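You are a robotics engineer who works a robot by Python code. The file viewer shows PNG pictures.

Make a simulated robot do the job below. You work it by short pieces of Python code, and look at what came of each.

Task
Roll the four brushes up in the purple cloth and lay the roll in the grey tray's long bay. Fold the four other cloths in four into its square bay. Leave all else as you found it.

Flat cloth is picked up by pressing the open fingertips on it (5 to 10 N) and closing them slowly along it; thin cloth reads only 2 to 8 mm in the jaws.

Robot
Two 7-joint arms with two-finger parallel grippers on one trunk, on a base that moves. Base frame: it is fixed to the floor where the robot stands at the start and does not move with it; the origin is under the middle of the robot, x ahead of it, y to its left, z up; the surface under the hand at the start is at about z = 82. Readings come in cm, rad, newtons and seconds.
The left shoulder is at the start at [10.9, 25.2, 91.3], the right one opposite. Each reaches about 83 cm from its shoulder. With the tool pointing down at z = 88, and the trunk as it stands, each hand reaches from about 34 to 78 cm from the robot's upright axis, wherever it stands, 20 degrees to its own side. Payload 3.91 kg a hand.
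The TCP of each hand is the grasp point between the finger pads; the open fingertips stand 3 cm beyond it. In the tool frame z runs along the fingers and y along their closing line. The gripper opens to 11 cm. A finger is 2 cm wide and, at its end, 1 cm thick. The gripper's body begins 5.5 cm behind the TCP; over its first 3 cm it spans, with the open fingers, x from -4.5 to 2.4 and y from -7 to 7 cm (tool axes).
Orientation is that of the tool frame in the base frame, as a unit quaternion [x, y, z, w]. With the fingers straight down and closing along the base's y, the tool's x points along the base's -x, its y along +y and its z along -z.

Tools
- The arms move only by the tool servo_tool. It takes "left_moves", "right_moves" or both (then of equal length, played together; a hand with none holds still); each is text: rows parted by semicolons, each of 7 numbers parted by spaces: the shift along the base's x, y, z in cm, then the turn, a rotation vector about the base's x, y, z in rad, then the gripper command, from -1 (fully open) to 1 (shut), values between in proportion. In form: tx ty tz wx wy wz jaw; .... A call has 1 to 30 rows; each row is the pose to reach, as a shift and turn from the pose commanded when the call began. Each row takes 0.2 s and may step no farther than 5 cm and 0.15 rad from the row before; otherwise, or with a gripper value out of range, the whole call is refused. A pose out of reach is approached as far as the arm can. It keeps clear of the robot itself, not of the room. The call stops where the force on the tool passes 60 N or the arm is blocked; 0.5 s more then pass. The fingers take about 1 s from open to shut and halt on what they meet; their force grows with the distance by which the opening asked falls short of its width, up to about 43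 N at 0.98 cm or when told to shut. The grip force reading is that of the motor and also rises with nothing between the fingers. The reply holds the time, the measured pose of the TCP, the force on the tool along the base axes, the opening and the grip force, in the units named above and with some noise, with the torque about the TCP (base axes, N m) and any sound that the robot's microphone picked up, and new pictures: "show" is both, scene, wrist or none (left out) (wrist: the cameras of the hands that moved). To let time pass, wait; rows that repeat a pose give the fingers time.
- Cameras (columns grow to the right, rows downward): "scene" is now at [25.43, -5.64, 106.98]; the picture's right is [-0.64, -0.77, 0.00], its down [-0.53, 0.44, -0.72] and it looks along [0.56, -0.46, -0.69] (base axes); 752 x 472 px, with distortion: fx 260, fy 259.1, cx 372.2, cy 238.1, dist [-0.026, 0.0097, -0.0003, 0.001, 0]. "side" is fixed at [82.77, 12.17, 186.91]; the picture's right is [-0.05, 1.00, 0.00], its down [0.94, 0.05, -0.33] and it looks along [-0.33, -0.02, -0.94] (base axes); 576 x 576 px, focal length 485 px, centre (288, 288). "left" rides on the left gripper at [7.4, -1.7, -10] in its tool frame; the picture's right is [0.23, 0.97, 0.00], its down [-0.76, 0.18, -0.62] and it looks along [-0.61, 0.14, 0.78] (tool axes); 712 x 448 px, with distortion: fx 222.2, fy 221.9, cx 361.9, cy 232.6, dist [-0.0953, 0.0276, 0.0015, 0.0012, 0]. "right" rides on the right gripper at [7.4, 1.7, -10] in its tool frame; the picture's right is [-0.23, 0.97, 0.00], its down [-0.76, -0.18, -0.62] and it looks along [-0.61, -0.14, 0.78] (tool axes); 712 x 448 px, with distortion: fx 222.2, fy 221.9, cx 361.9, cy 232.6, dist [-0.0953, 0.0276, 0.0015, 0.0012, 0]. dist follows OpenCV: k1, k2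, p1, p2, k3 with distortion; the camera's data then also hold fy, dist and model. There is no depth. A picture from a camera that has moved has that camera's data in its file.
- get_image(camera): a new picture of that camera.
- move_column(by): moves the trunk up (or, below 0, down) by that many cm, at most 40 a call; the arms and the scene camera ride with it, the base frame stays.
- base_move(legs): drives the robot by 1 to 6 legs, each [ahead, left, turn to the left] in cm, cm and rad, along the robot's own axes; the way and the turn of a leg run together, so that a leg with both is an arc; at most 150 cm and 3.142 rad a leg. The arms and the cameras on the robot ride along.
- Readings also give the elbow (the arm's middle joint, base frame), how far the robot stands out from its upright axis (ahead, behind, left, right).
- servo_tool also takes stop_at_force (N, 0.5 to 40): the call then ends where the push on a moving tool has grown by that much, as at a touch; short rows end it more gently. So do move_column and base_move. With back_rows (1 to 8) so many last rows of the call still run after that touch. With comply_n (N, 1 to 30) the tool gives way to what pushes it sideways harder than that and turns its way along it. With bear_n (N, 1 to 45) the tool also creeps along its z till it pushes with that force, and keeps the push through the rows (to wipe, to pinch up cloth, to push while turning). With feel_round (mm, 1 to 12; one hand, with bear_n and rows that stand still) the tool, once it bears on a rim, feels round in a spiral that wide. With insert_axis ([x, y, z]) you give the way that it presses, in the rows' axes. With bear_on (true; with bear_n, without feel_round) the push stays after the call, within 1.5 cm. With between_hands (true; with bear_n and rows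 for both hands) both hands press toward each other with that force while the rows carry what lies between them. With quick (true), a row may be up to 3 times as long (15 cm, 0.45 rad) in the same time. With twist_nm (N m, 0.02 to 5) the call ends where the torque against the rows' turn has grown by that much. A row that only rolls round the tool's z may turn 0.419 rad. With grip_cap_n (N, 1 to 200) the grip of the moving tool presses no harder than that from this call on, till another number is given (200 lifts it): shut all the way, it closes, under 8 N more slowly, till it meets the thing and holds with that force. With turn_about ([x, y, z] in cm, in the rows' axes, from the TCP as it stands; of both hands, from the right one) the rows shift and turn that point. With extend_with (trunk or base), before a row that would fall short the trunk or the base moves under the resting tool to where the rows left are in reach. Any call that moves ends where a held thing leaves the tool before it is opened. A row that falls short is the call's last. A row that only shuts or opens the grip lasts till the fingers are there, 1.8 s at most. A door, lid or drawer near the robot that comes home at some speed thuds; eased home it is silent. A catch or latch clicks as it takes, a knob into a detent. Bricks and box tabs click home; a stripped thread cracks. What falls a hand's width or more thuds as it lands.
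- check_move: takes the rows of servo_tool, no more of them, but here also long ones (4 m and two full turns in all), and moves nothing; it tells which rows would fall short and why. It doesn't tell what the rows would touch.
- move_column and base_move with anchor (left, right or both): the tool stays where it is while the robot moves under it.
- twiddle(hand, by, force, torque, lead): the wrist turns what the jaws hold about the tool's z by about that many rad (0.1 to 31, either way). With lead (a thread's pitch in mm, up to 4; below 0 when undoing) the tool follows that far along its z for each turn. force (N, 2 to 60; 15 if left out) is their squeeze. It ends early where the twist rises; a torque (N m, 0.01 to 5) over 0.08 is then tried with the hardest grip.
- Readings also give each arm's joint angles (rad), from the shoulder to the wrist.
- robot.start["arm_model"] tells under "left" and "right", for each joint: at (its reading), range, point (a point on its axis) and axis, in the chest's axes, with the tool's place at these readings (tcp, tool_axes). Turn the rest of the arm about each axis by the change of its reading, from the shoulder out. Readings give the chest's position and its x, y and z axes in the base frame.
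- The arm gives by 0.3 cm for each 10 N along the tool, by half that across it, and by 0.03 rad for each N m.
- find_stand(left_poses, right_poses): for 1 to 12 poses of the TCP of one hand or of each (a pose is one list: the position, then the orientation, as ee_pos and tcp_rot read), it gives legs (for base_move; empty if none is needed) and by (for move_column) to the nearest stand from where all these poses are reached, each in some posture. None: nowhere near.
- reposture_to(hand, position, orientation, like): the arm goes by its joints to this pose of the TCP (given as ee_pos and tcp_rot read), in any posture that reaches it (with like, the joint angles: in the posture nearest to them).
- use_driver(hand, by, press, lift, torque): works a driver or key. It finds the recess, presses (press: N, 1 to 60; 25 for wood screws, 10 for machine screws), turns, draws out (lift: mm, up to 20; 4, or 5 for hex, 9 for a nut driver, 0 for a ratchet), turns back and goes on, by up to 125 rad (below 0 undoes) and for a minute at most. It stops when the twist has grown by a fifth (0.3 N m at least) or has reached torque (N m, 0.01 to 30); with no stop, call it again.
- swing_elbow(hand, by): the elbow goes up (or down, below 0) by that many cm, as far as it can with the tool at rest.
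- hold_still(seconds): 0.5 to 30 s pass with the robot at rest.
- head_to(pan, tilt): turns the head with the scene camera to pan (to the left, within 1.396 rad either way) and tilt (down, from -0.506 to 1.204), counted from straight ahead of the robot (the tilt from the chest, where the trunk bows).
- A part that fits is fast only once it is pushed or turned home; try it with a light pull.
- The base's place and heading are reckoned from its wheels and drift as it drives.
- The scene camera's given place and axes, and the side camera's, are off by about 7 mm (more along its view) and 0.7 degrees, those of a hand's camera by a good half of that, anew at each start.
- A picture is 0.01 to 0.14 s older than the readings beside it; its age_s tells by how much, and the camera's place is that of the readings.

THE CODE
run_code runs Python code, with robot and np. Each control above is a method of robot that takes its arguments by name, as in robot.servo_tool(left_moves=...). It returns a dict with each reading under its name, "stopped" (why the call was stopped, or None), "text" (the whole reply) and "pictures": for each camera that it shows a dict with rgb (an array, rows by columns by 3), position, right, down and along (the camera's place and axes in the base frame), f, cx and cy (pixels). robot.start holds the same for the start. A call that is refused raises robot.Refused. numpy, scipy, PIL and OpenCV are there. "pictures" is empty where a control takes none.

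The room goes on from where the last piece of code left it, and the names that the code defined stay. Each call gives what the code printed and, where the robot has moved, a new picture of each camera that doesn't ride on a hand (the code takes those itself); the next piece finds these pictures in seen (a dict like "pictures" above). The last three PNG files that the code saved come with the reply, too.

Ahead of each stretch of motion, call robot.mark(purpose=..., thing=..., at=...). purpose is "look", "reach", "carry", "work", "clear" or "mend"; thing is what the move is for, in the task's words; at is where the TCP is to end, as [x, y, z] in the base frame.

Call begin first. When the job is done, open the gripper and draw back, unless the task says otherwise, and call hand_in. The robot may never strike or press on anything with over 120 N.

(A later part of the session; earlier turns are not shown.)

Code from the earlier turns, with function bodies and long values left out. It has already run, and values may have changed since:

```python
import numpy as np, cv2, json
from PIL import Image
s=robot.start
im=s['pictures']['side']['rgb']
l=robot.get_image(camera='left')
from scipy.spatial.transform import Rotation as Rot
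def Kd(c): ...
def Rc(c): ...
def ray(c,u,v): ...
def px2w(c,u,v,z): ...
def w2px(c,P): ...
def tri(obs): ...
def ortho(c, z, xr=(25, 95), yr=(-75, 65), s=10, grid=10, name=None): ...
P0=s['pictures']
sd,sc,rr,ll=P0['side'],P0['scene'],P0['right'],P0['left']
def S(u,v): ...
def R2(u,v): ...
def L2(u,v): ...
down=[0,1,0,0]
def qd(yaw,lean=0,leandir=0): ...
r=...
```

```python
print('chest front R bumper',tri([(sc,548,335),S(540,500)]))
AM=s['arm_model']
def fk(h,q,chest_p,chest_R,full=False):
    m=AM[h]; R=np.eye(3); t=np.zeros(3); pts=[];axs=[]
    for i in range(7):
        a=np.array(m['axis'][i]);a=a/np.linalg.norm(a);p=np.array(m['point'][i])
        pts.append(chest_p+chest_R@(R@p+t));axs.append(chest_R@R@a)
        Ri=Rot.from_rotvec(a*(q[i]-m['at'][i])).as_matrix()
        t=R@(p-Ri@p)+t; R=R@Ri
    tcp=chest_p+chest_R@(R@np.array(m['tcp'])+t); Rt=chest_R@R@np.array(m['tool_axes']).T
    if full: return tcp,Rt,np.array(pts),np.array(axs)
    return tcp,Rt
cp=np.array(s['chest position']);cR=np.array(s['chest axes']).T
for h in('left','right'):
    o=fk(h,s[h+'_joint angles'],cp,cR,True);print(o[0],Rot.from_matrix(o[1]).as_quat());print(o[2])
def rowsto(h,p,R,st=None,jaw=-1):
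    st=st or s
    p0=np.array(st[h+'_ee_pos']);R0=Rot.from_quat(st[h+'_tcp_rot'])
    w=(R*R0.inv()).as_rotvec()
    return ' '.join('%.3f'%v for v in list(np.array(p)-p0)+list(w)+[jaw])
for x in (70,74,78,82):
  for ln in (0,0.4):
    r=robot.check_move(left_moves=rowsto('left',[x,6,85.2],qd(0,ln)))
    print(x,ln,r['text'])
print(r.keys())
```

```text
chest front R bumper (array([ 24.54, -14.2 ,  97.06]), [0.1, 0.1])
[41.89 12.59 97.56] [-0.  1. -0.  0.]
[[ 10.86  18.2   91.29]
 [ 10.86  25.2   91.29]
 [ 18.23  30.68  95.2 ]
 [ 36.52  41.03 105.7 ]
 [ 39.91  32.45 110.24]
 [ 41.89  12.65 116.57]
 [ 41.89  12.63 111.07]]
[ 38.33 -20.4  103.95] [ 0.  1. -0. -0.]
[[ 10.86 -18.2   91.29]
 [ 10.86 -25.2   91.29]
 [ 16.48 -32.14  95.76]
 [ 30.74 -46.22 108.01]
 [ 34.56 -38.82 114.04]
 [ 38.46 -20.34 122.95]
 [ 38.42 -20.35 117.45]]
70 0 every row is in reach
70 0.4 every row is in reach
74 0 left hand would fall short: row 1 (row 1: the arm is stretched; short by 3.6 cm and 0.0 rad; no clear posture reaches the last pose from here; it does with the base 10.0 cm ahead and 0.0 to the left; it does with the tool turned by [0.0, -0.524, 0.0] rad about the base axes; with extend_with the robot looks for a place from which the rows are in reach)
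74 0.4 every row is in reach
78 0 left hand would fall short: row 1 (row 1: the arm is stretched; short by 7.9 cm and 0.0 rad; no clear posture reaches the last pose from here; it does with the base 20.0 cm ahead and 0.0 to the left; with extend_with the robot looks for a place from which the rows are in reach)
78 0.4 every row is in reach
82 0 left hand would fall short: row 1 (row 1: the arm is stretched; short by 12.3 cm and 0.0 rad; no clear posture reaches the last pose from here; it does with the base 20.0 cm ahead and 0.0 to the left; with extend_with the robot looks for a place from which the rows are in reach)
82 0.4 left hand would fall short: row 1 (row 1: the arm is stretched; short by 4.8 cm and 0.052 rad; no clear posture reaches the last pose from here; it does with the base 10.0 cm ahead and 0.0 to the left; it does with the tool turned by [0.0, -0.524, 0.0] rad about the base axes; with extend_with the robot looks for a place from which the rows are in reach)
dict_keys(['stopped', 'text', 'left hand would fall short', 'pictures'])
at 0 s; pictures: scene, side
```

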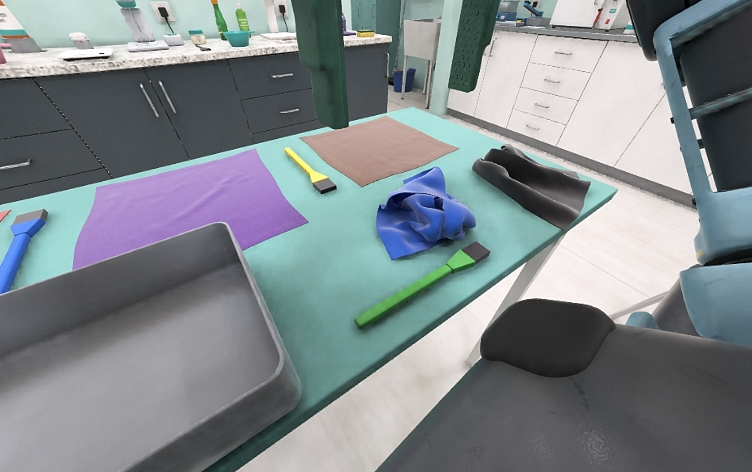

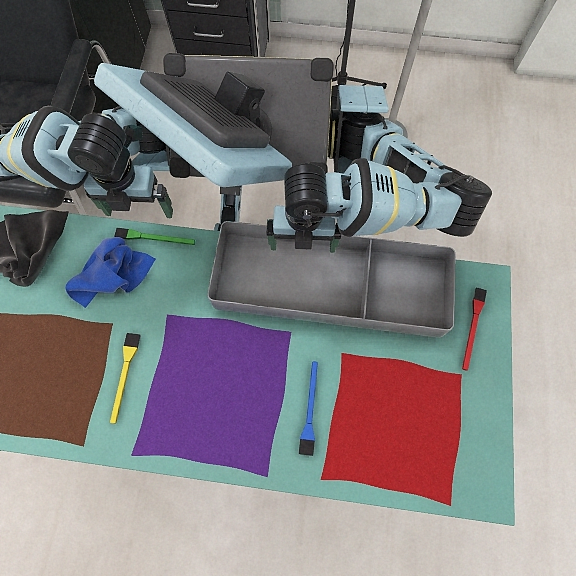

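```python
from scipy.interpolate import PchipInterpolator, CubicSpline
ST=dict(s); LOG=[]
def upd(r):
    for k,v in r.items():
        if k not in('pictures',): ST[k]=v
    return r
def pos(h): return np.array(ST[h+'_ee_pos'],float)
def rot(h): return Rot.from_quat(ST[h+'_tcp_rot'])
W={'left':11.,'right':11.}   # commanded openings
def jaw(w): return float(np.clip(1-w/5.5,-1,1))
def D(a): return np.radians(a)
def ori(yaw,pitch=0,pdir=0):
    # yaw: tool yaw (deg, 0 = camera towards -x); pitch: fingers lean (deg) towards heading pdir (deg)
    return qd(D(yaw),D(pitch),D(pdir))
def yawof(R):
    x=R.apply([-1,0,0]); return np.degrees(np.arctan2(x[1],x[0]))
def curve(h,wps,start=None):
    p0,R0,w0=start or (pos(h),rot(h),W[h])
    P=[np.zeros(3)];Q=[np.zeros(3)];G=[w0];Rp=R0
    for p,R,w in wps:
        R=Rp if R is None else R; Rp=R
        P.append(P[-1] if p is None else np.array(p,float)-p0); Q.append((R*R0.inv()).as_rotvec()); G.append(G[-1] if w is None else w)
    return np.c_[np.array(P),np.array(Q),np.array(G)]
def plan(L=None,R=None,v=4.2,om=0.13,n=None,ease=True,hold=0,gv=2.2):
    C={h:curve(h,w) for h,w in(('left',L),('right',R)) if w}
    m=len(next(iter(C.values()))); assert all(len(c)==m for c in C.values())
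    seg=np.max([np.maximum.reduce([np.linalg.norm(np.diff(c[:,:3],axis=0),axis=1)/v,np.linalg.norm(np.diff(c[:,3:6],axis=0),axis=1)/om,abs(np.diff(c[:,6]))/gv]) for c in C.values()],axis=0)+1e-3
    t=np.r_[0,np.cumsum(seg)]
    F={h:PchipInterpolator(t,c) for h,c in C.items()}
    tt=np.linspace(0,t[-1],600)
    d=np.max([np.maximum.reduce([np.linalg.norm(np.diff(f(tt)[:,:3],axis=0),axis=1)/v,np.linalg.norm(np.diff(f(tt)[:,3:6],axis=0),axis=1)/om,abs(np.diff(f(tt)[:,6]))/gv]) for f in F.values()],axis=0)+1e-9
    a=np.r_[0,np.cumsum(d)]
    N=n or max(1,int(np.ceil(a[-1]+(1.4 if ease and a[-1]>1.5 else 0))))
    wt=np.ones(N)
    if ease and N>=3: wt[0]=0.55; wt[-1]=0.35; wt[-2]=min(wt[-2],0.75) if N>3 else wt[-2]
    u=np.cumsum(wt)/wt.sum()*a[-1]; ts=np.interp(u,a,tt)
    return {h:np.vstack([f(ts)]+[f(ts[-1:])]*hold) for h,f in F.items()}
def txt(A): return '; '.join(' '.join('%.4f'%x for x in list(r[:6])+[jaw(r[6])]) for r in A)
def chk(L=None,R=None,**k):
    pl=plan(L,R,**k); n=len(next(iter(pl.values())))
    idx=np.unique(np.linspace(0,n-1,min(n,30)).round().astype(int))
    r=robot.check_move(**{h+'_moves':txt(A[idx]) for h,A in pl.items()}); print(n,'rows:',r['text']); return r
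def brief(r):
    o='t=%.1f stopped=%s'%(r['time'],r['stopped'])
    for h in('left','right'):
        if h+'_ee_pos' in r: o+='\n  %s p=%s yaw=%.1f F=%s w=%.2f g=%.1f q=%s el=%s'%(h[0].upper(),np.array(r[h+'_ee_pos']),yawof(Rot.from_quat(r[h+'_tcp_rot'])),np.array(r[h+'_wrist_force']),r[h+'_grip_width'],r[h+'_grasp_force'],np.array(r[h+'_joint angles']),np.array(r[h+'_elbow']).round())
    known=set(s.keys())
    for k,v_ in r.items():
        if k not in known: o+='\n  %s: %s'%(k,v_)
    print(o)
def play(pl,quiet=False,**kw):
    n=len(next(iter(pl.values()))); k=int(np.ceil(n/30)); cuts=np.linspace(0,n,k+1).round().astype(int)
    for a,b in zip(cuts[:-1],cuts[1:]):
        args={}
        for h,A in pl.items():
            B=A[a:b].copy()
            if a>0:
                B[:,:3]-=A[a-1,:3]; B[:,3:6]=(Rot.from_rotvec(B[:,3:6])*Rot.from_rotvec(A[a-1,3:6]).inv()).as_rotvec()
            args[h+'_moves']=txt(B)
        r=upd(robot.servo_tool(**args,**kw)); LOG.append(r['text'])
        for h,A in pl.items(): W[h]=float(A[b-1,6])
        if r['stopped']: break
    if not quiet: brief(r)
    return r
def go(L=None,R=None,v=4.2,om=0.13,n=None,ease=True,hold=0,gv=2.2,quiet=False,**kw):
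    return play(plan(L,R,v=v,om=om,n=n,ease=ease,hold=hold,gv=gv),quiet=quiet,**kw)
def pic(c): return robot.get_image(camera=c)['pictures'][c]
def save(c,name,k=2,crop=None,gamma=1):
    im=c['rgb']
    if crop: im=im[crop[1]:crop[3],crop[0]:crop[2]]
    if gamma!=1: im=(255*(im/255.)**gamma).astype('uint8')
    Image.fromarray(im).resize((int(im.shape[1]*k),int(im.shape[0]*k)),Image.LANCZOS).save(name)
def mark(p,t,at): robot.mark(purpose=p,thing=t,at=[round(float(x),1) for x in at])
ZT=82.2
for nm,a,b in(('red',(1395,1109),(1443,866)),('blue',(945,1085),(918,1365)),('yellow',(339,1270),(401,1000)),('green',(584,726),(347,697))):
    A=px2w(*S(*a),83.2);B=px2w(*S(*b),83.2);d=A-B
    print(nm,'tip',A,'head',B,'len %.1f'%np.linalg.norm(d),'dir %.1f'%np.degrees(np.arctan2(d[1],d[0])))
A=px2w(*R2(831,189),83.2);B=px2w(*R2(533,239),83.2);d=A-B;print('green R',A,B,np.linalg.norm(d),np.degrees(np.arctan2(d[1],d[0])))
chk(L=[([47,35,99],ori(-8),7),([52.4,51.8,92],ori(-14),3.6),([52.4,51.8,85.4],None,None)],R=[([36,-22,98],ori(50),7),([34.8,-23.3,92],ori(86),3.6),([34.8,-23.3,85.4],None,None)])
for y in (-95,85):
    chk(L=[([55,10,100],ori(y/2),None),([64,-2,88],ori(y),None)])
chk(R=[([55,-15,100],ori(45),None),([66,-7,86],ori(85),None)])
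save(sc,'a.png',6,(330,220,510,340))
```

```text
red tip [62.66 49.03 83.2 ] head [43.98 53.94 83.2 ] len 19.3 dir -14.7
blue tip [62.6  16.87 83.2 ] head [81.71 15.69 83.2 ] len 19.1 dir 176.5
yellow tip [ 77.59 -24.39  83.2 ] head [ 58.4  -23.14  83.2 ] len 19.2 dir -3.7
green tip [ 35.77 -12.31  83.2 ] head [ 34.24 -31.27  83.2 ] len 19.0 dir 85.4
green R [ 35.06 -13.12  83.2 ] [ 33.36 -32.13  83.2 ] 19.086218472933542 84.90033040784193
15 rows: left hand would fall short: row 8, 9, 10 (row 8: joint 1, 6 at its end (1 is at the shoulder); short by 3.1 cm and 0.017 rad; another posture of the arm reaches the last pose; with extend_with the robot looks for a place from which the rows are in reach)
right hand would fall short: row 12, 13, 14, 15 (row 12: joint 6, 7 at its end (1 is at the shoulder); short by 0.6 cm and 0.052 rad; another posture of the arm reaches the last pose; with extend_with the robot looks for a place from which the rows are in reach)
15 rows: every row is in reach
13 rows: every row is in reach
13 rows: right hand would fall short: row 8, 9, 10, 11, 12, 13 (row 8: joint 6, 7 at its end (1 is at the shoulder); short by 1.7 cm and 0.07 rad; another posture of the arm reaches the last pose; with extend_with the robot looks for a place from which the rows are in reach)
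at 0 s; pictures: scene, side, a.png
```

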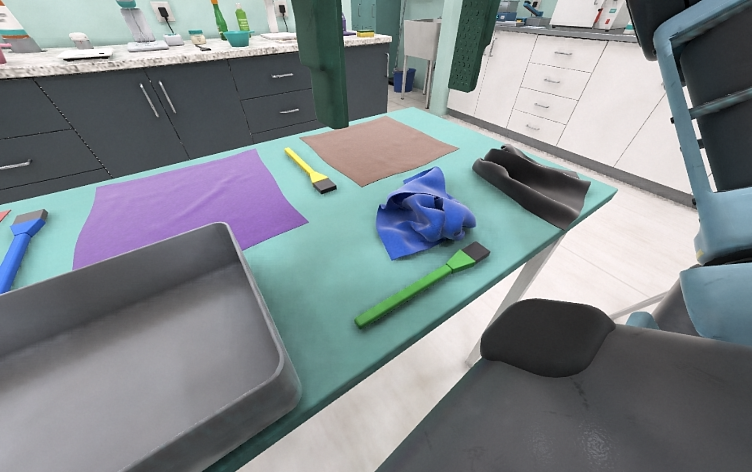

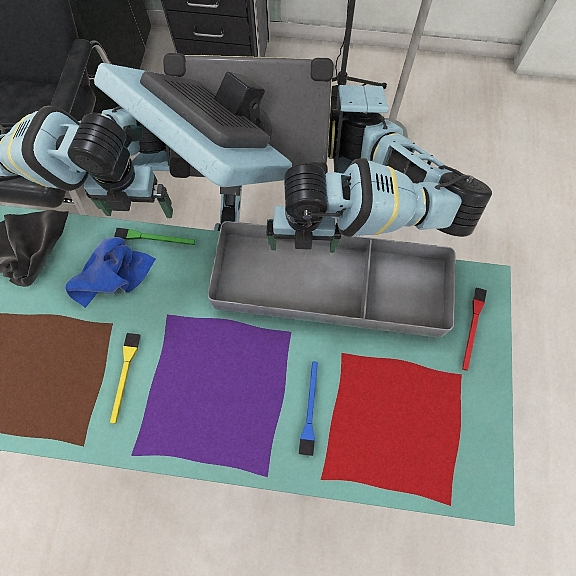

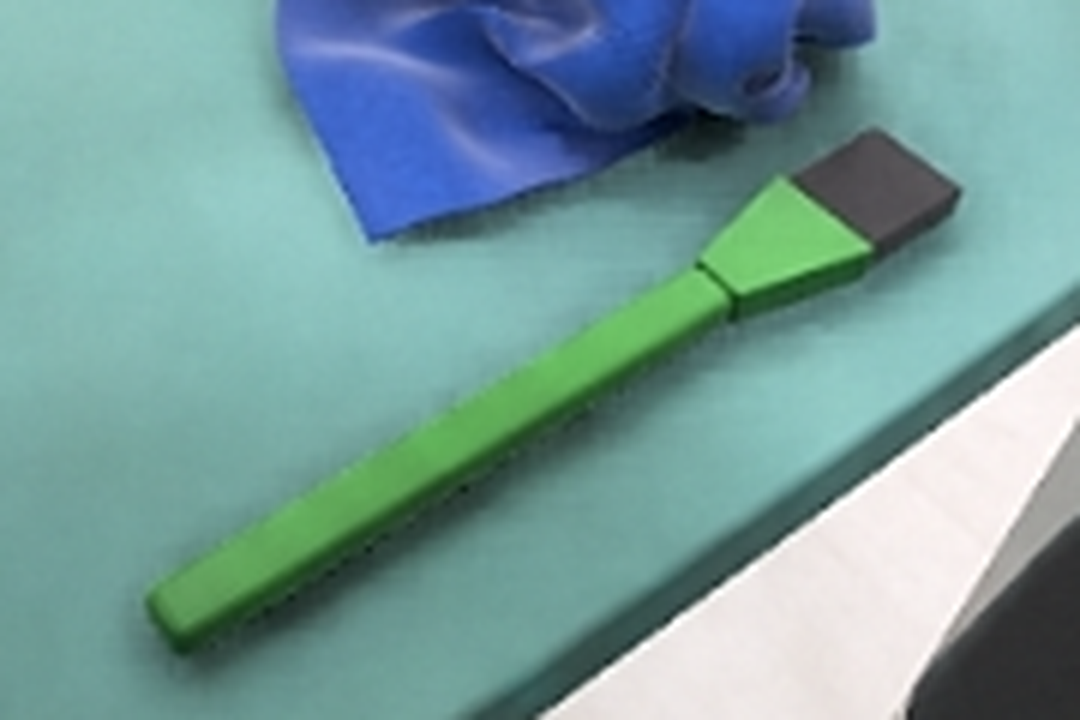

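```python
mark('reach','brushes',pos('right')+[0,0,18])
r=upd(robot.move_column(by=18)); print(r['text'])
P1={c:pic(c) for c in('left','right','scene','side')}
save(P1['left'],'l.png');save(P1['right'],'r.png')
```

```text
time: 2.8
left_ee_pos: [41.9, 12.59, 115.45]
left_tcp_rot: [-0.003, 1.0, -0.001, 0.003]
left_wrist_force: [0.2, 0.0, -0.2]
left_torque: [0.0, 0.03, 0.01]
left_grip_width: 10.98
left_grasp_force: 0.1
left_joint angles: [2.44, 0.517, -1.19, 1.794, 2.014, -2.011, 1.442]
left_elbow: [35.51, 39.22, 120.2]
right_ee_pos: [38.31, -20.44, 121.8]
right_tcp_rot: [0.002, 1.0, -0.002, -0.002]
right_wrist_force: [0.1, -0.2, 0.5]
right_torque: [0.03, 0.02, -0.01]
right_grip_width: 10.98
right_grasp_force: 0.1
right_joint angles: [2.787, 0.737, -1.426, 1.792, -0.885, 2.005, -1.888]
right_elbow: [27.59, -45.39, 126.3]
trunk travel left (down, up): [-35.4, 16.0]
robot x, y, heading: [-0.05, 0.15, -0.003]
stands out: [46.0, 30.0, 46.0, 52.0]
chest position: [5.55, 0.01, 110.07]
chest axes: [[0.8622, 0.0, -0.5066], [0.0, 1.0, 0.0], [0.5066, 0.0, 0.8622]]
head pan, tilt: [-0.693, 0.761]
at 3 s; pictures: scene, side, l.png, r.png
```

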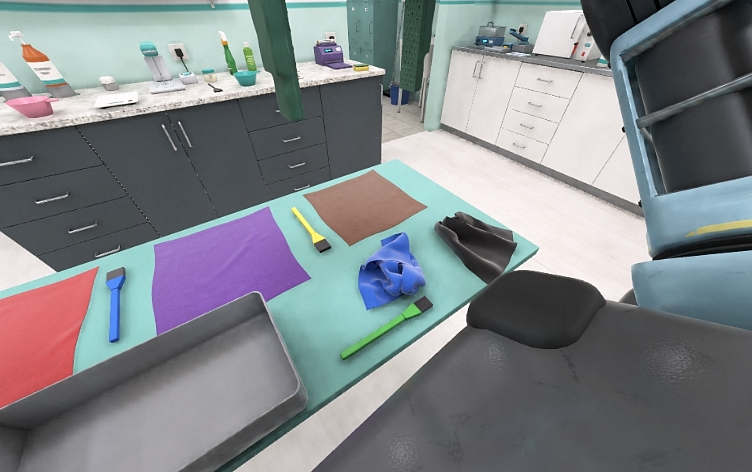

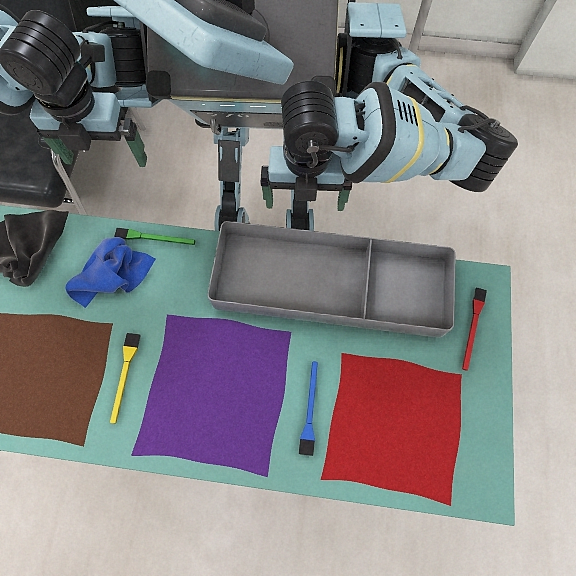

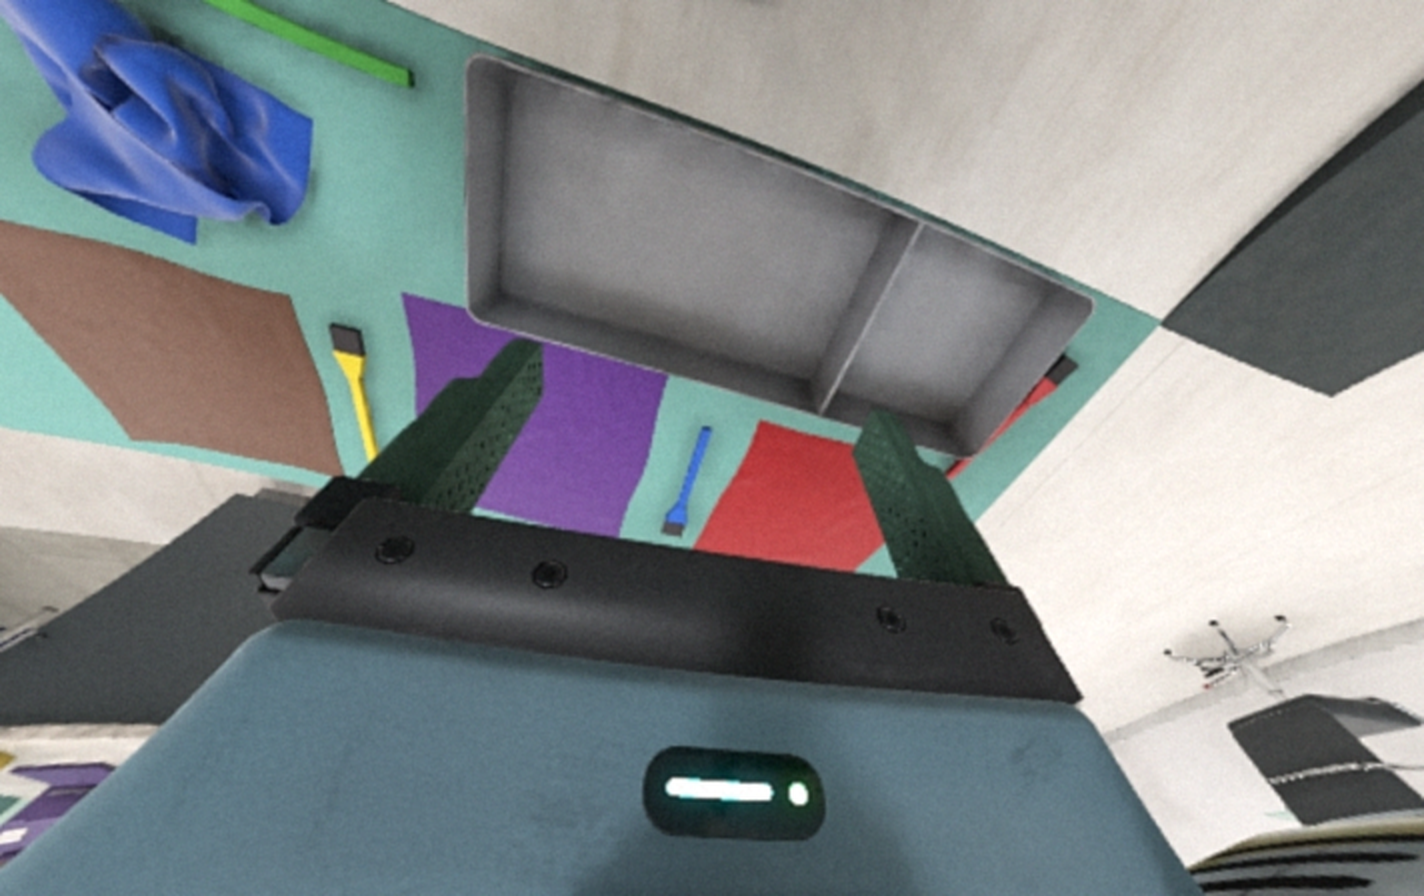

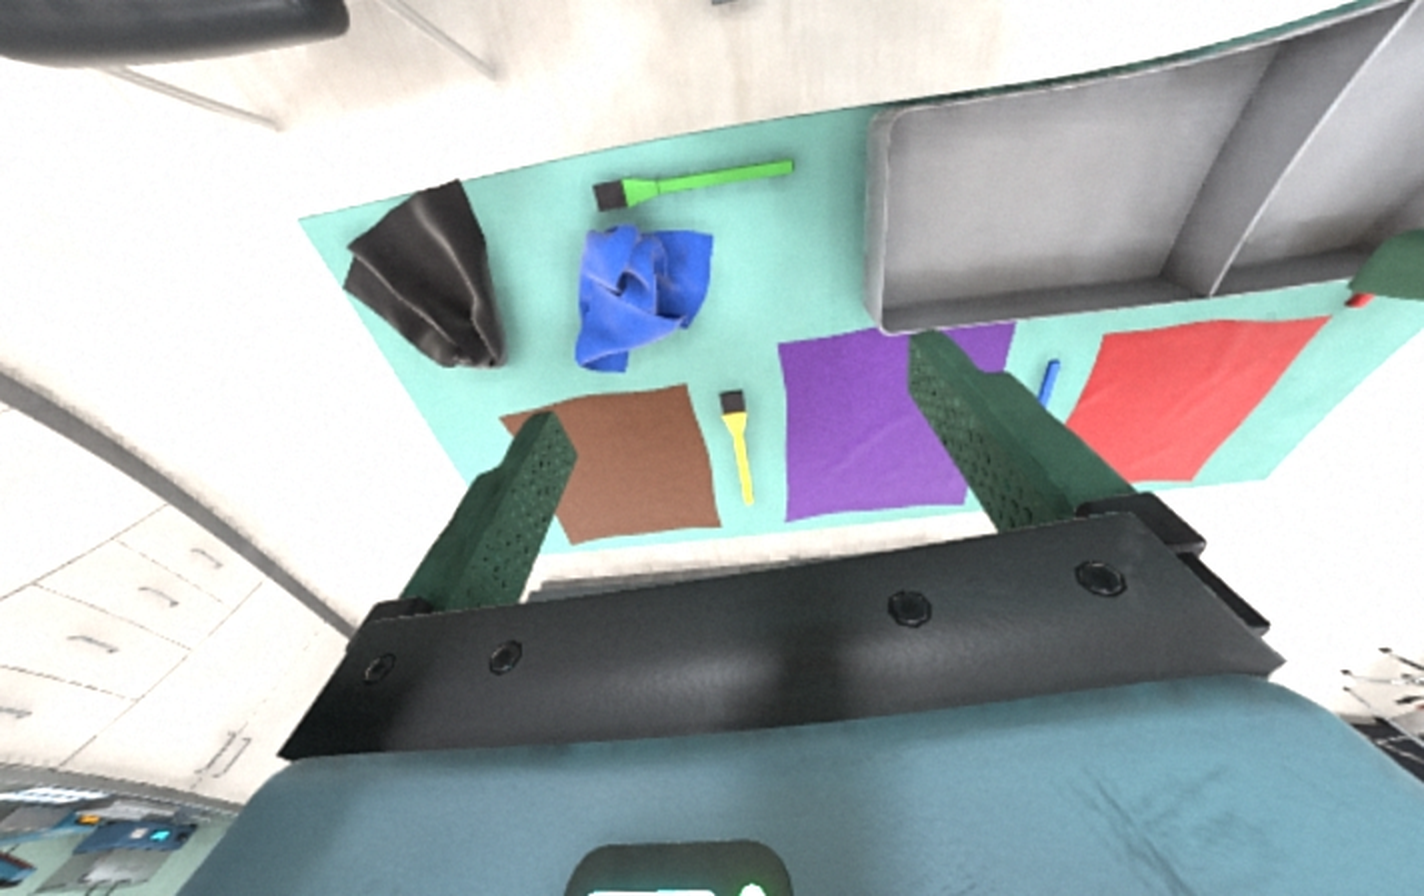

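```python
from scipy.optimize import least_squares
def k2(u,v): return ((u+.5)/2-.5,(v+.5)/2-.5)
def k3(u,v): return ((u+.5)/3-.5,(v+.5)/3-.5)
CAM={'sd':('side',sd),'sc0':('scene',sc),'sc1':('scene',P1['scene']),'l0':('left',ll),'l1':('left',P1['left']),'r0':('right',rr),'r1':('right',P1['right'])}
OBS={
'pNR':dict(sd=k3(501,944),sc0=k2(618,444),sc1=(311,278),r0=k2(798,433),r1=k2(779,344),l0=k2(253,379),l1=k2(402,292)),
'pFR':dict(sd=k3(395,1366),sc0=k2(511,297),sc1=(268.5,207),r1=k2(786,522)),
'pFL':dict(sd=k3(804,1431),sc0=k2(192,375),sc1=(154.5,244),r1=k2(964,504)),
'bNL':dict(sd=k3(338,970),sc0=k2(722,374),sc1=(349,246),r0=k2(675,479),r1=k2(686,384),l0=k2(62,376),l1=k2(290,295)),
'bFL':dict(sd=k3(252,1339),sc0=k2(598,276),sc1=(303,196),r1=k2(721,527),l0=k2(235,593)),
'bFR':dict(sc0=k2(773,232),sc1=(373,169.5),r1=k2(572,544),l1=k2(131,439)),
'bNR':dict(sc0=k2(918,297),sc1=(427.5,206),r0=k2(432,513),r1=k2(499,417)),
'rNR':dict(sd=k3(1025,1059),r1=k2(1103,335),l1=k2(759,420)),
'rNL':dict(sd=k3(1385,1123),r1=k2(1332,316)),
'rFR':dict(sd=k3(963,1439),sc1=(99,266)),
'blueA':dict(sd=k3(467,776),sc0=k2(784,521),sc1=(367,311),r0=k2(709,290),r1=k2(713,234),l1=k2(313,119)),
'blueB':dict(sd=k3(257,922),r1=k2(625,372),l1=k2(196,244)),
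'tNR':dict(sc0=k2(1236,378),sc1=(539,247.5),r0=k2(78,257),r1=k2(299,218)),
'tFR':dict(sc0=k2(826,214),sc1=(394,159)),
'tNL':dict(sd=k3(1531,799),l0=k2(1369,411),l1=k2(1163,322)),
'tFL':dict(sd=k3(1544,1577),r1=k2(1265,479)),
}
FT={'left':[((1,-5.5,3),k2(542,343)),((-1,-5.5,3),k2(543,383)),((1,5.5,3),k2(872,411)),((-1,5.5,3),k2(853,446))],
    'right':[((1,-5.5,3),k2(553,412)),((-1,-5.5,3),k2(577,455)),((1,5.5,3),k2(909,336)),((-1,5.5,3),k2(908,388))]}
def corr(c,x):
    R=Rc(c); d=dict(c); d['position']=np.array(c['position'])+R.T@x[:3]; R2_=Rot.from_rotvec(x[3:6]).as_matrix()@R
    d['right'],d['down'],d['along']=R2_; return d
names=list(OBS); cams=['side','scene','left','right']
X0=np.array([px2w(CAM[list(OBS[n])[0]][1],*list(OBS[n].values())[0],82.2)[:2] for n in names])
def res(x,verbose=False):
    C={k:x[6*i:6*i+6] for i,k in enumerate(cams)}; z=x[24]; P=x[25:].reshape(-1,2); o=[]
    for n,p in zip(names,P):
        for k,uv in OBS[n].items():
            e=w2px(corr(CAM[k][1],C[CAM[k][0]]),[p[0],p[1],z+(0 if n[0]=='t' else .1)])[0]-uv
            o+=list(e/(0.6 if k=='sd' else 1.0))
            if verbose and abs(e).max()>1.5: print(n,k,e)
    for h,c in(('left',ll),('right',rr)):
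        for p,uv in FT[h]:
            e=w2px(corr(c,C[h]),np.array(s[h+'_ee_pos'])+Rot.from_quat(s[h+'_tcp_rot']).apply(p))[0]-uv
            o+=list(e/2.5)
            if verbose: print(h,p,e)
    for k in cams:
        f=1 if k in('side','scene') else .6
        o+=list(C[k][:3]/(np.array([.4,.4,.7])*f))+list(C[k][3:]/(0.008*f))
    return np.array(o)
sol=least_squares(res,np.r_[np.zeros(24),82.2,X0.ravel()],loss='soft_l1'); res(sol.x,True)
CC={k:sol.x[6*i:6*i+6] for i,k in enumerate(cams)}
for k in CC: print(k,CC[k][:3],np.degrees(CC[k][3:]))
print('z',sol.x[24]); PT=dict(zip(names,sol.x[25:].reshape(-1,2))); print(PT)
```

```text
left (1, -5.5, 3) [ 2.35 -0.15]
left (-1, -5.5, 3) [2.23 7.01]
left (1, 5.5, 3) [ 0.73 -1.95]
left (-1, 5.5, 3) [-0.84  3.19]
right (1, -5.5, 3) [-1.  -2.7]
right (-1, -5.5, 3) [ 0.08 -0.26]
right (1, 5.5, 3) [-2.34 -2.51]
right (-1, 5.5, 3) [-2.24  1.13]
side [-0.21  0.06  0.61] [ 0.39  0.38 -0.42]
scene [0.68 0.32 0.56] [-0.1   0.45  0.18]
left [ 0.41  0.06 -0.09] [-0.23  0.08 -0.5 ]
right [-0.09 -0.16  1.1 ] [ 0.73 -0.32 -0.13]
z 81.60129912846001
{'pNR': array([ 53.99, -17.57]), 'pFR': array([ 84.05, -20.98]), 'pFL': array([86.89,  7.13]), 'bNL': array([ 56.58, -29.44]), 'bFL': array([ 82.77, -31.13]), 'bFR': array([ 81.17, -56.89]), 'bNR': array([ 55.32, -55.42]), 'rNR': array([60.94, 21.65]), 'rNL': array([64.4 , 47.43]), 'rFR': array([86.88, 17.78]), 'blueA': array([ 40.51, -21.98]), 'blueB': array([ 53.15, -36.24]), 'tNR': array([ 27.8 , -63.63]), 'tFR': array([ 82.16, -68.11]), 'tNL': array([38.87, 60.37]), 'tFL': array([93.4 , 55.72])}
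at 3 s; pictures: none, as the robot has not moved
```

```python
def pic(c):
    d=corr(robot.get_image(camera=c)['pictures'][c],CC[c]); return d
def chest(dx=0,dy=0,dyaw=0):
    cp=np.array(ST['chest position'],float);cR=np.array(ST['chest axes'],float).T
    b=np.r_[ST['robot x, y, heading'][:2],0];Rz=Rot.from_rotvec([0,0,dyaw]).as_matrix()
    return b+Rz@(cp-b)+[dx,dy,0],Rz@cR
def ik(h,p,R,q0,ch,it=60):
    q=np.array(q0,float);rg=np.array(AM[h]['range']);Rm=R.as_matrix()
    for _ in range(it):
        t,Rt,pts,axs=fk(h,q,*ch,True)
        e=np.r_[(np.array(p)-t),30*Rot.from_matrix(Rm@Rt.T).as_rotvec()]
        if np.linalg.norm(e)<0.02: break
        J=np.r_[np.cross(axs,t-pts).T,30*axs.T]
        fr=np.ones(7,bool)
        for _2 in range(3):
            Jf=J*fr; dq=Jf.T@np.linalg.solve(Jf@Jf.T+4*np.eye(6),e)
            bad=((q<=rg[:,0]+1e-6)&(dq<0))|((q>=rg[:,1]-1e-6)&(dq>0))
            if not bad.any(): break
            fr&=~bad
        q=np.clip(q+dq*min(1,0.3/abs(dq).max()),rg[:,0],rg[:,1])
    return q,np.linalg.norm(e),pts[3]
def trace(h,wps,ch=None,q=None,start=None):
    ch=ch or chest(); q=np.array(ST[h+'_joint angles']) if q is None else q
    t,Rt=fk(h,q,*ch); p0,R0=t,Rot.from_matrix(Rt)
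    for p,R in wps:
        w=(R*R0.inv()).as_rotvec(); worst=0
        for u in np.linspace(0,1,9)[1:]:
            q,e,el=ik(h,p0+u*(np.array(p)-p0),Rot.from_rotvec(w*u)*R0,q,ch,25); worst=max(worst,e)
        print(h[0],np.array(p),'yaw %.0f'%yawof(R),'q',q,'el',el.round(),'err %.1f/%.1f'%(e,worst)); p0,R0=np.array(p,float),R
    return q
q=trace('right',[([35,-23.5,85.2],ori(-95))]); q=trace('right',[([65,-7,86],ori(-95)),([66,-24,85],ori(-4)),([65,-7,86],ori(85))],chest(20,-5),q)
q=trace('right',[([35,-23.5,85.2],ori(85))])
q=trace('left',[([52.4,51,85.2],ori(-14))]); q=trace('left',[([63,-2,86],ori(-95)),([73,16,85],ori(-4)),([63,-2,86],ori(85))],chest(20,-5),q)
```

```text
r [ 35.  -23.5  85.2] yaw -95 q [ 2.35  1.02 -2.04  2.42 -1.68  1.3  -0.09] el [ 27. -52. 113.] err 0.0/0.0
r [65 -7 86] yaw -95 q [ 2.25  0.27 -1.86  1.8  -1.49  1.3   0.01] el [ 60. -36. 113.] err 0.0/0.0
r [ 66 -24  85] yaw -4 q [ 2.27  0.75 -1.93  2.01 -1.56  1.3  -1.84] el [ 53. -51. 112.] err 0.0/0.0
r [65 -7 86] yaw 85 q [ 2.29  0.27 -1.9   1.86 -1.51  1.26 -3.  ] el [ 60. -37. 110.] err 2.4/2.4
r [ 35.  -23.5  85.2] yaw 85 q [ 2.77  0.69 -2.57  2.48 -1.7   0.89 -3.  ] el [ 30. -45. 124.] err 2.4/2.4
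l [52.4 51.  85.2] yaw -14 q [ 1.83  1.2  -1.34  1.44  1.47 -1.53 -0.01] el [ 22.  55. 106.] err 0.0/0.0
l [63 -2 86] yaw -95 q [ 1.89  0.34 -1.47  1.9   1.39 -1.67 -0.12] el [ 59.  29. 103.] err 0.0/0.0
l [73 16 85] yaw -4 q [ 1.82  0.71 -1.34  1.73  1.37 -1.65  0.91] el [ 53.  40. 102.] err 0.0/0.0
l [63 -2 86] yaw 85 q [ 1.73  0.31 -1.29  1.9   1.28 -1.83  2.98] el [58. 28. 98.] err 0.0/0.0
at 3 s; pictures: none, as the robot has not moved
```

```python
sdc=corr(sd,CC['side']); BR={}
for nm,a,b in(('red',(1395,1109),(1443,866)),('blue',(945,1085),(918,1365)),('yellow',(339,1270),(401,1000)),('green',(584,726),(347,697))):
    A=px2w(sdc,*k3(*a),82.8);B=px2w(sdc,*k3(*b),82.8);d=(B-A)/np.linalg.norm(B-A)
    BR[nm]=(A,d); print(nm,'grasp',A+10.3*d,'dir to head %.1f'%np.degrees(np.arctan2(d[1],d[0])))
gl=BR['red'][0]+10.3*BR['red'][1]; gr=BR['green'][0]+10.3*BR['green'][1]
Lw=[([50,42,104],ori(-11),5),([gl[0],gl[1],92.5],ori(-14.5),3.6)]
Rw=[([36,-22.5,104],ori(-70),5),([gr[0],gr[1],92.5],ori(-95),3.6)]
r=chk(L=Lw,R=Rw)
if 'every row' in r['text']:
    mark('reach','red and green brushes',Lw[-1][0]); go(L=Lw,R=Rw)
    cl,cr=pic('left'),pic('right'); save(cl,'l.png');save(cr,'r.png')
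```

```text
red grasp [53.61 50.46 82.8 ] dir to head 165.2
blue grasp [73.58 15.19 82.8 ] dir to head -3.8
yellow grasp [ 67.75 -24.72  82.8 ] dir to head 175.9
green grasp [ 35.51 -23.35  82.8 ] dir to head -95.1
15 rows: every row is in reach
t=6.2 stopped=None
  L p=[53.54 50.44 92.55] yaw=-14.4 F=[ 0.1 -0.2 -0.2] w=3.61 g=0.1 q=[ 2.19  1.16 -1.62  1.4   1.6  -1.61 -0.02] el=[ 23.  55. 110.]
  R p=[ 35.48 -23.3   92.55] yaw=-94.8 F=[ 0.  -0.1  0.1] w=3.65 g=0.0 q=[ 2.49  1.03 -1.9   2.42 -1.43  1.43 -0.15] el=[ 26. -52. 115.]
  left joints allow a turn about the tool's z of: [2.967, -2.967]
  right joints allow a turn about the tool's z of: [3.142, -2.793]
at 6 s; pictures: scene, side, l.png, r.png
```

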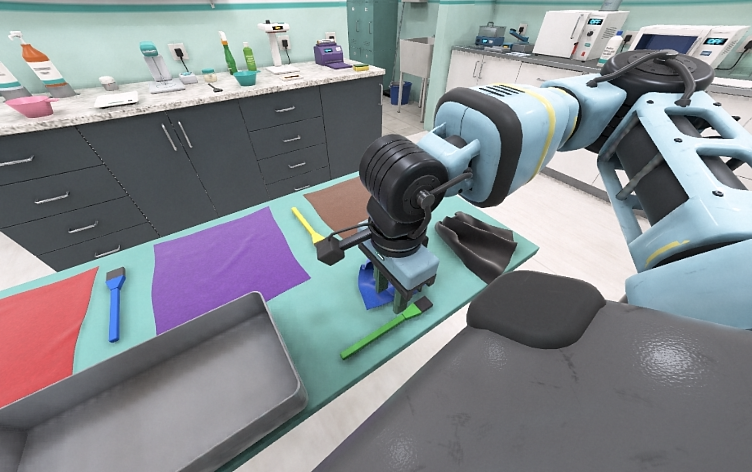

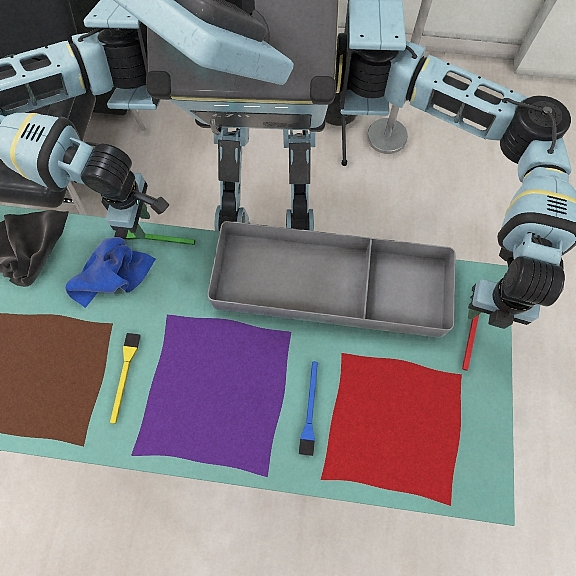

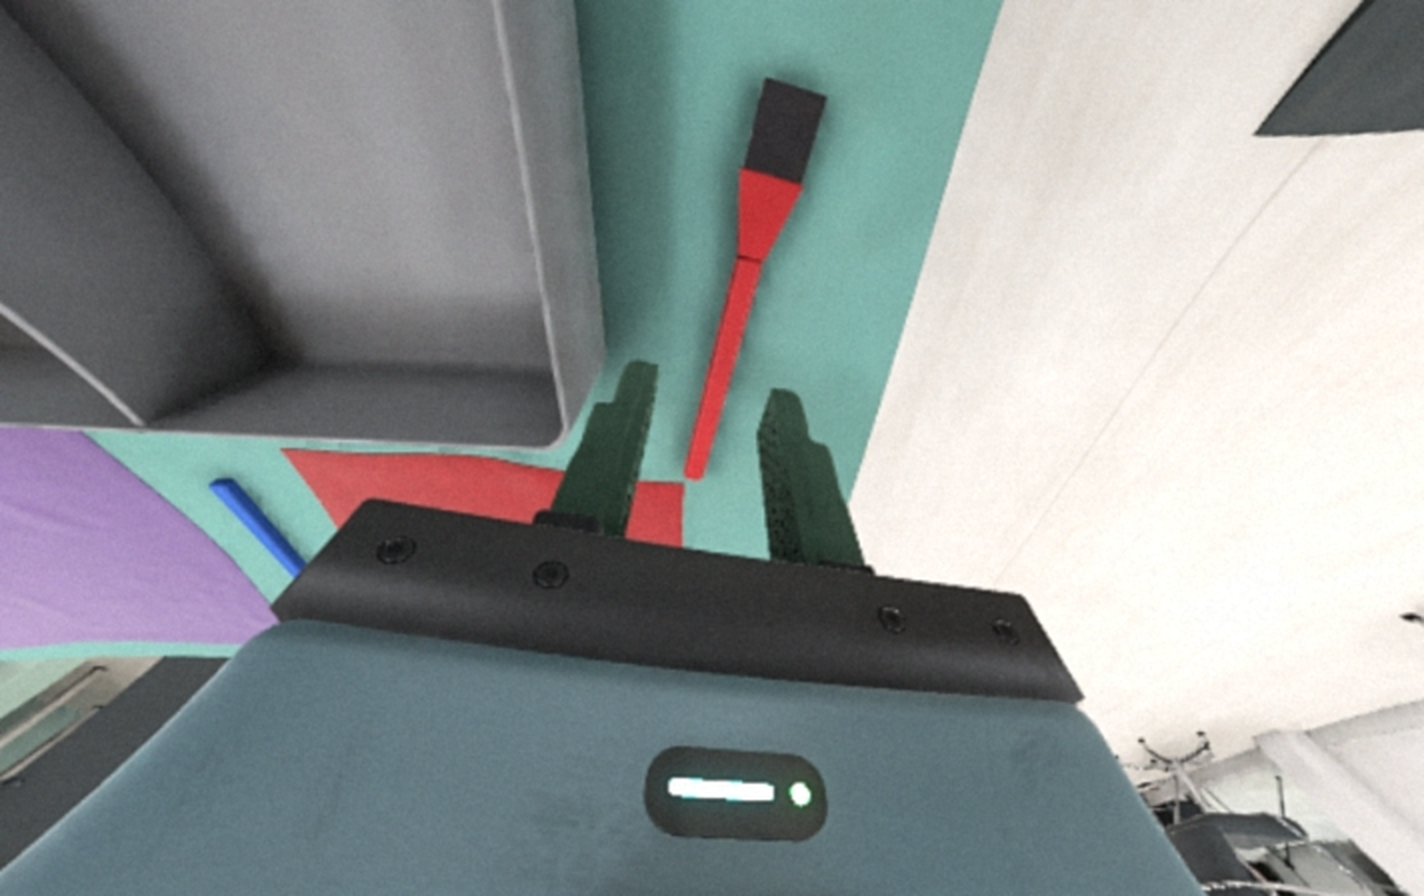

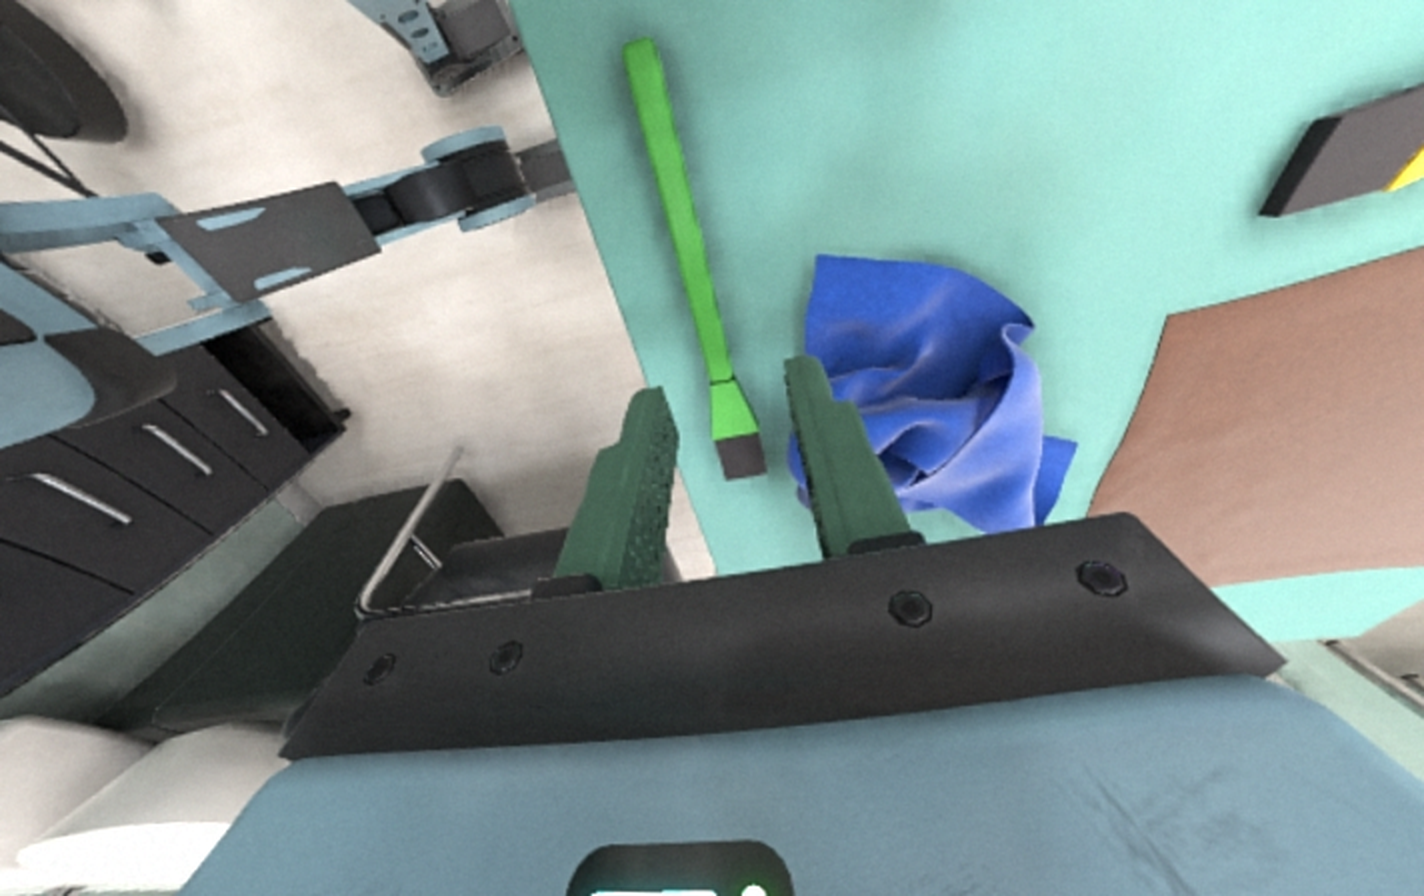

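```python
for z in (82.8,83.2):
    for nm,c,tip,neck,head in(('red',cl,(693,477),(749,258),(796,87)),('green',cr,(640,42),(722,380),(746,476))):
        A,N,B=[px2w(c,*k2(*p),z) for p in(tip,neck,head)];d=(B-A)/np.linalg.norm(B-A)
        print(z,nm,'len %.2f'%np.linalg.norm(B-A),'neck at %.1f'%((N-A)@d),'grasp',A+10.3*d,'dir %.1f'%np.degrees(np.arctan2(d[1],d[0])))
for h,c,a,b in(('left',cl,(657,365),(773,391)),('right',cr,(662,388),(784,360))):
    zt=pos(h)[2]-3
    print(h,[rot(h).inv().apply(px2w(c,*k2(*p),zt)-pos(h)) for p in(a,b)])
print('rim',[px2w(cl,*k2(*p),89.3) for p in((565,425),(520,180),(497,10))])
```

```text
82.8 red len 18.46 neck at 12.4 grasp [52.43 51.5  82.8 ] dir 164.7
82.8 green len 18.76 neck at 12.6 grasp [ 34.59 -23.96  82.8 ] dir -95.8
83.2 red len 18.09 neck at 12.1 grasp [52.1  51.54 83.2 ] dir 164.7
83.2 green len 18.36 neck at 12.4 grasp [ 34.63 -24.03  83.2 ] dir -95.8
left [array([ 0.93, -2.03,  3.01]), array([0.82, 1.88, 3.  ])]
right [array([ 0.62, -1.92,  3.01]), array([0.7 , 1.89, 2.99])]
rim [array([54.44, 45.03, 89.3 ]), array([46.71, 45.61, 89.3 ]), array([43.4 , 46.04, 89.3 ])]
at 6 s; pictures: none, as the robot has not moved
```

```python
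gl=np.array([52.7,51.35]);gr=np.array([34.55,-23.9])
mark('reach','red and green brushes',[*gl,85])
go(L=[([*gl,89],ori(-15.2),None),([*gl,85.8],None,None)],R=[([*gr,89],ori(-95.7),None),([*gr,85.8],None,None)],v=3)
def touch(h,depth=2.0,f=3,quiet=False,**kw):
    n=int(np.ceil(depth/0.3)); A=np.zeros((n,7));A[:,2]=-np.linspace(depth/n,depth,n);A[:,6]=W[h]
    return play({h:A},stop_at_force=f,quiet=quiet,**kw)
r=touch('left'); print(r['text'][:400])
r=touch('right')
cl,cr=pic('left'),pic('right'); save(cl,'l.png');save(cr,'r.png')
```

```text
t=7.4 stopped=None
  L p=[52.72 51.37 85.86] yaw=-15.4 F=[0.1 0.  0.2] w=3.61 g=0.0 q=[ 2.06  1.19 -1.65  1.41  1.57 -1.46 -0.05] el=[ 22.  55. 108.]
  R p=[ 34.6  -23.92  85.8 ] yaw=-95.7 F=[0.1 0.  0. ] w=3.65 g=0.2 q=[ 2.34  1.04 -2.01  2.44 -1.67  1.33 -0.09] el=[ 26. -53. 112.]
  left joints allow a turn about the tool's z of: [2.967, -2.967]
  right joints allow a turn about the tool's z of: [2.967, -2.793]
t=9.2 stopped=stopped in row 7 (left hand): the force on the tool changed by as much as was asked; the commanded pose now lies on the row's line, as far along as the tool got
  L p=[52.72 51.32 84.64] yaw=-15.5 F=[0.4 0.  0.3] w=3.61 g=0.1 q=[ 2.04  1.19 -1.64  1.41  1.56 -1.44 -0.05] el=[ 22.  55. 108.]
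  R p=[ 34.59 -23.91  85.83] yaw=-95.6 F=[ 0.  -0.1  0. ] w=3.65 g=0.0 q=[ 2.34  1.04 -2.01  2.44 -1.67  1.33 -0.09] el=[ 26. -53. 112.]
  left joints allow a turn about the tool's z of: [2.967, -2.967]
  stopped in row 7 (left hand): the force on the tool changed by as much as was asked; the commanded pose now lies on the row's line, as far along as the tool got
time: 9.2
left_ee_pos: [52.72, 51.32, 84.64]
left_tcp_rot: [0.135, 0.991, 0.005, -0.001]
left_wrist_force: [0.4, 0.0, 0.3]
left_torque: [-0.01, 0.04, 0.0]
left_grip_width: 3.61
left_grasp_force: 0.1
left_joint angles: [2.035, 1.187, -1.644, 1.408, 1.56, -1.436, -0.047]
left_elbow: [22.4, 54.91, 107.9]
right_ee_pos: [34.59, -23.91, 85.83]
right_tcp_rot: [0.741, 0.672, 0.0, -0.001]
right_wrist_force
t=10.8 stopped=stopped in row 5 (right hand): the force on the tool changed by as much as was asked; the commanded pose now lies on the row's line, as far along as the tool got
  L p=[52.71 51.35 84.64] yaw=-15.4 F=[0.2 0.  0.1] w=3.61 g=0.0 q=[ 2.04  1.19 -1.64  1.41  1.56 -1.44 -0.05] el=[ 22.  55. 108.]
  R p=[ 34.63 -23.88  84.85] yaw=-95.6 F=[ 0.6 -0.1  0.5] w=3.61 g=0.0 q=[ 2.31  1.04 -2.02  2.43 -1.7   1.32 -0.09] el=[ 26. -52. 112.]
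  right joints allow a turn about the tool's z of: [2.967, -2.793]
  stopped in row 5 (right hand): the force on the tool changed by as much as was asked; the commanded pose now lies on the row's line, as far along as the tool got
at 11 s; pictures: scene, side, l.png, r.png
```

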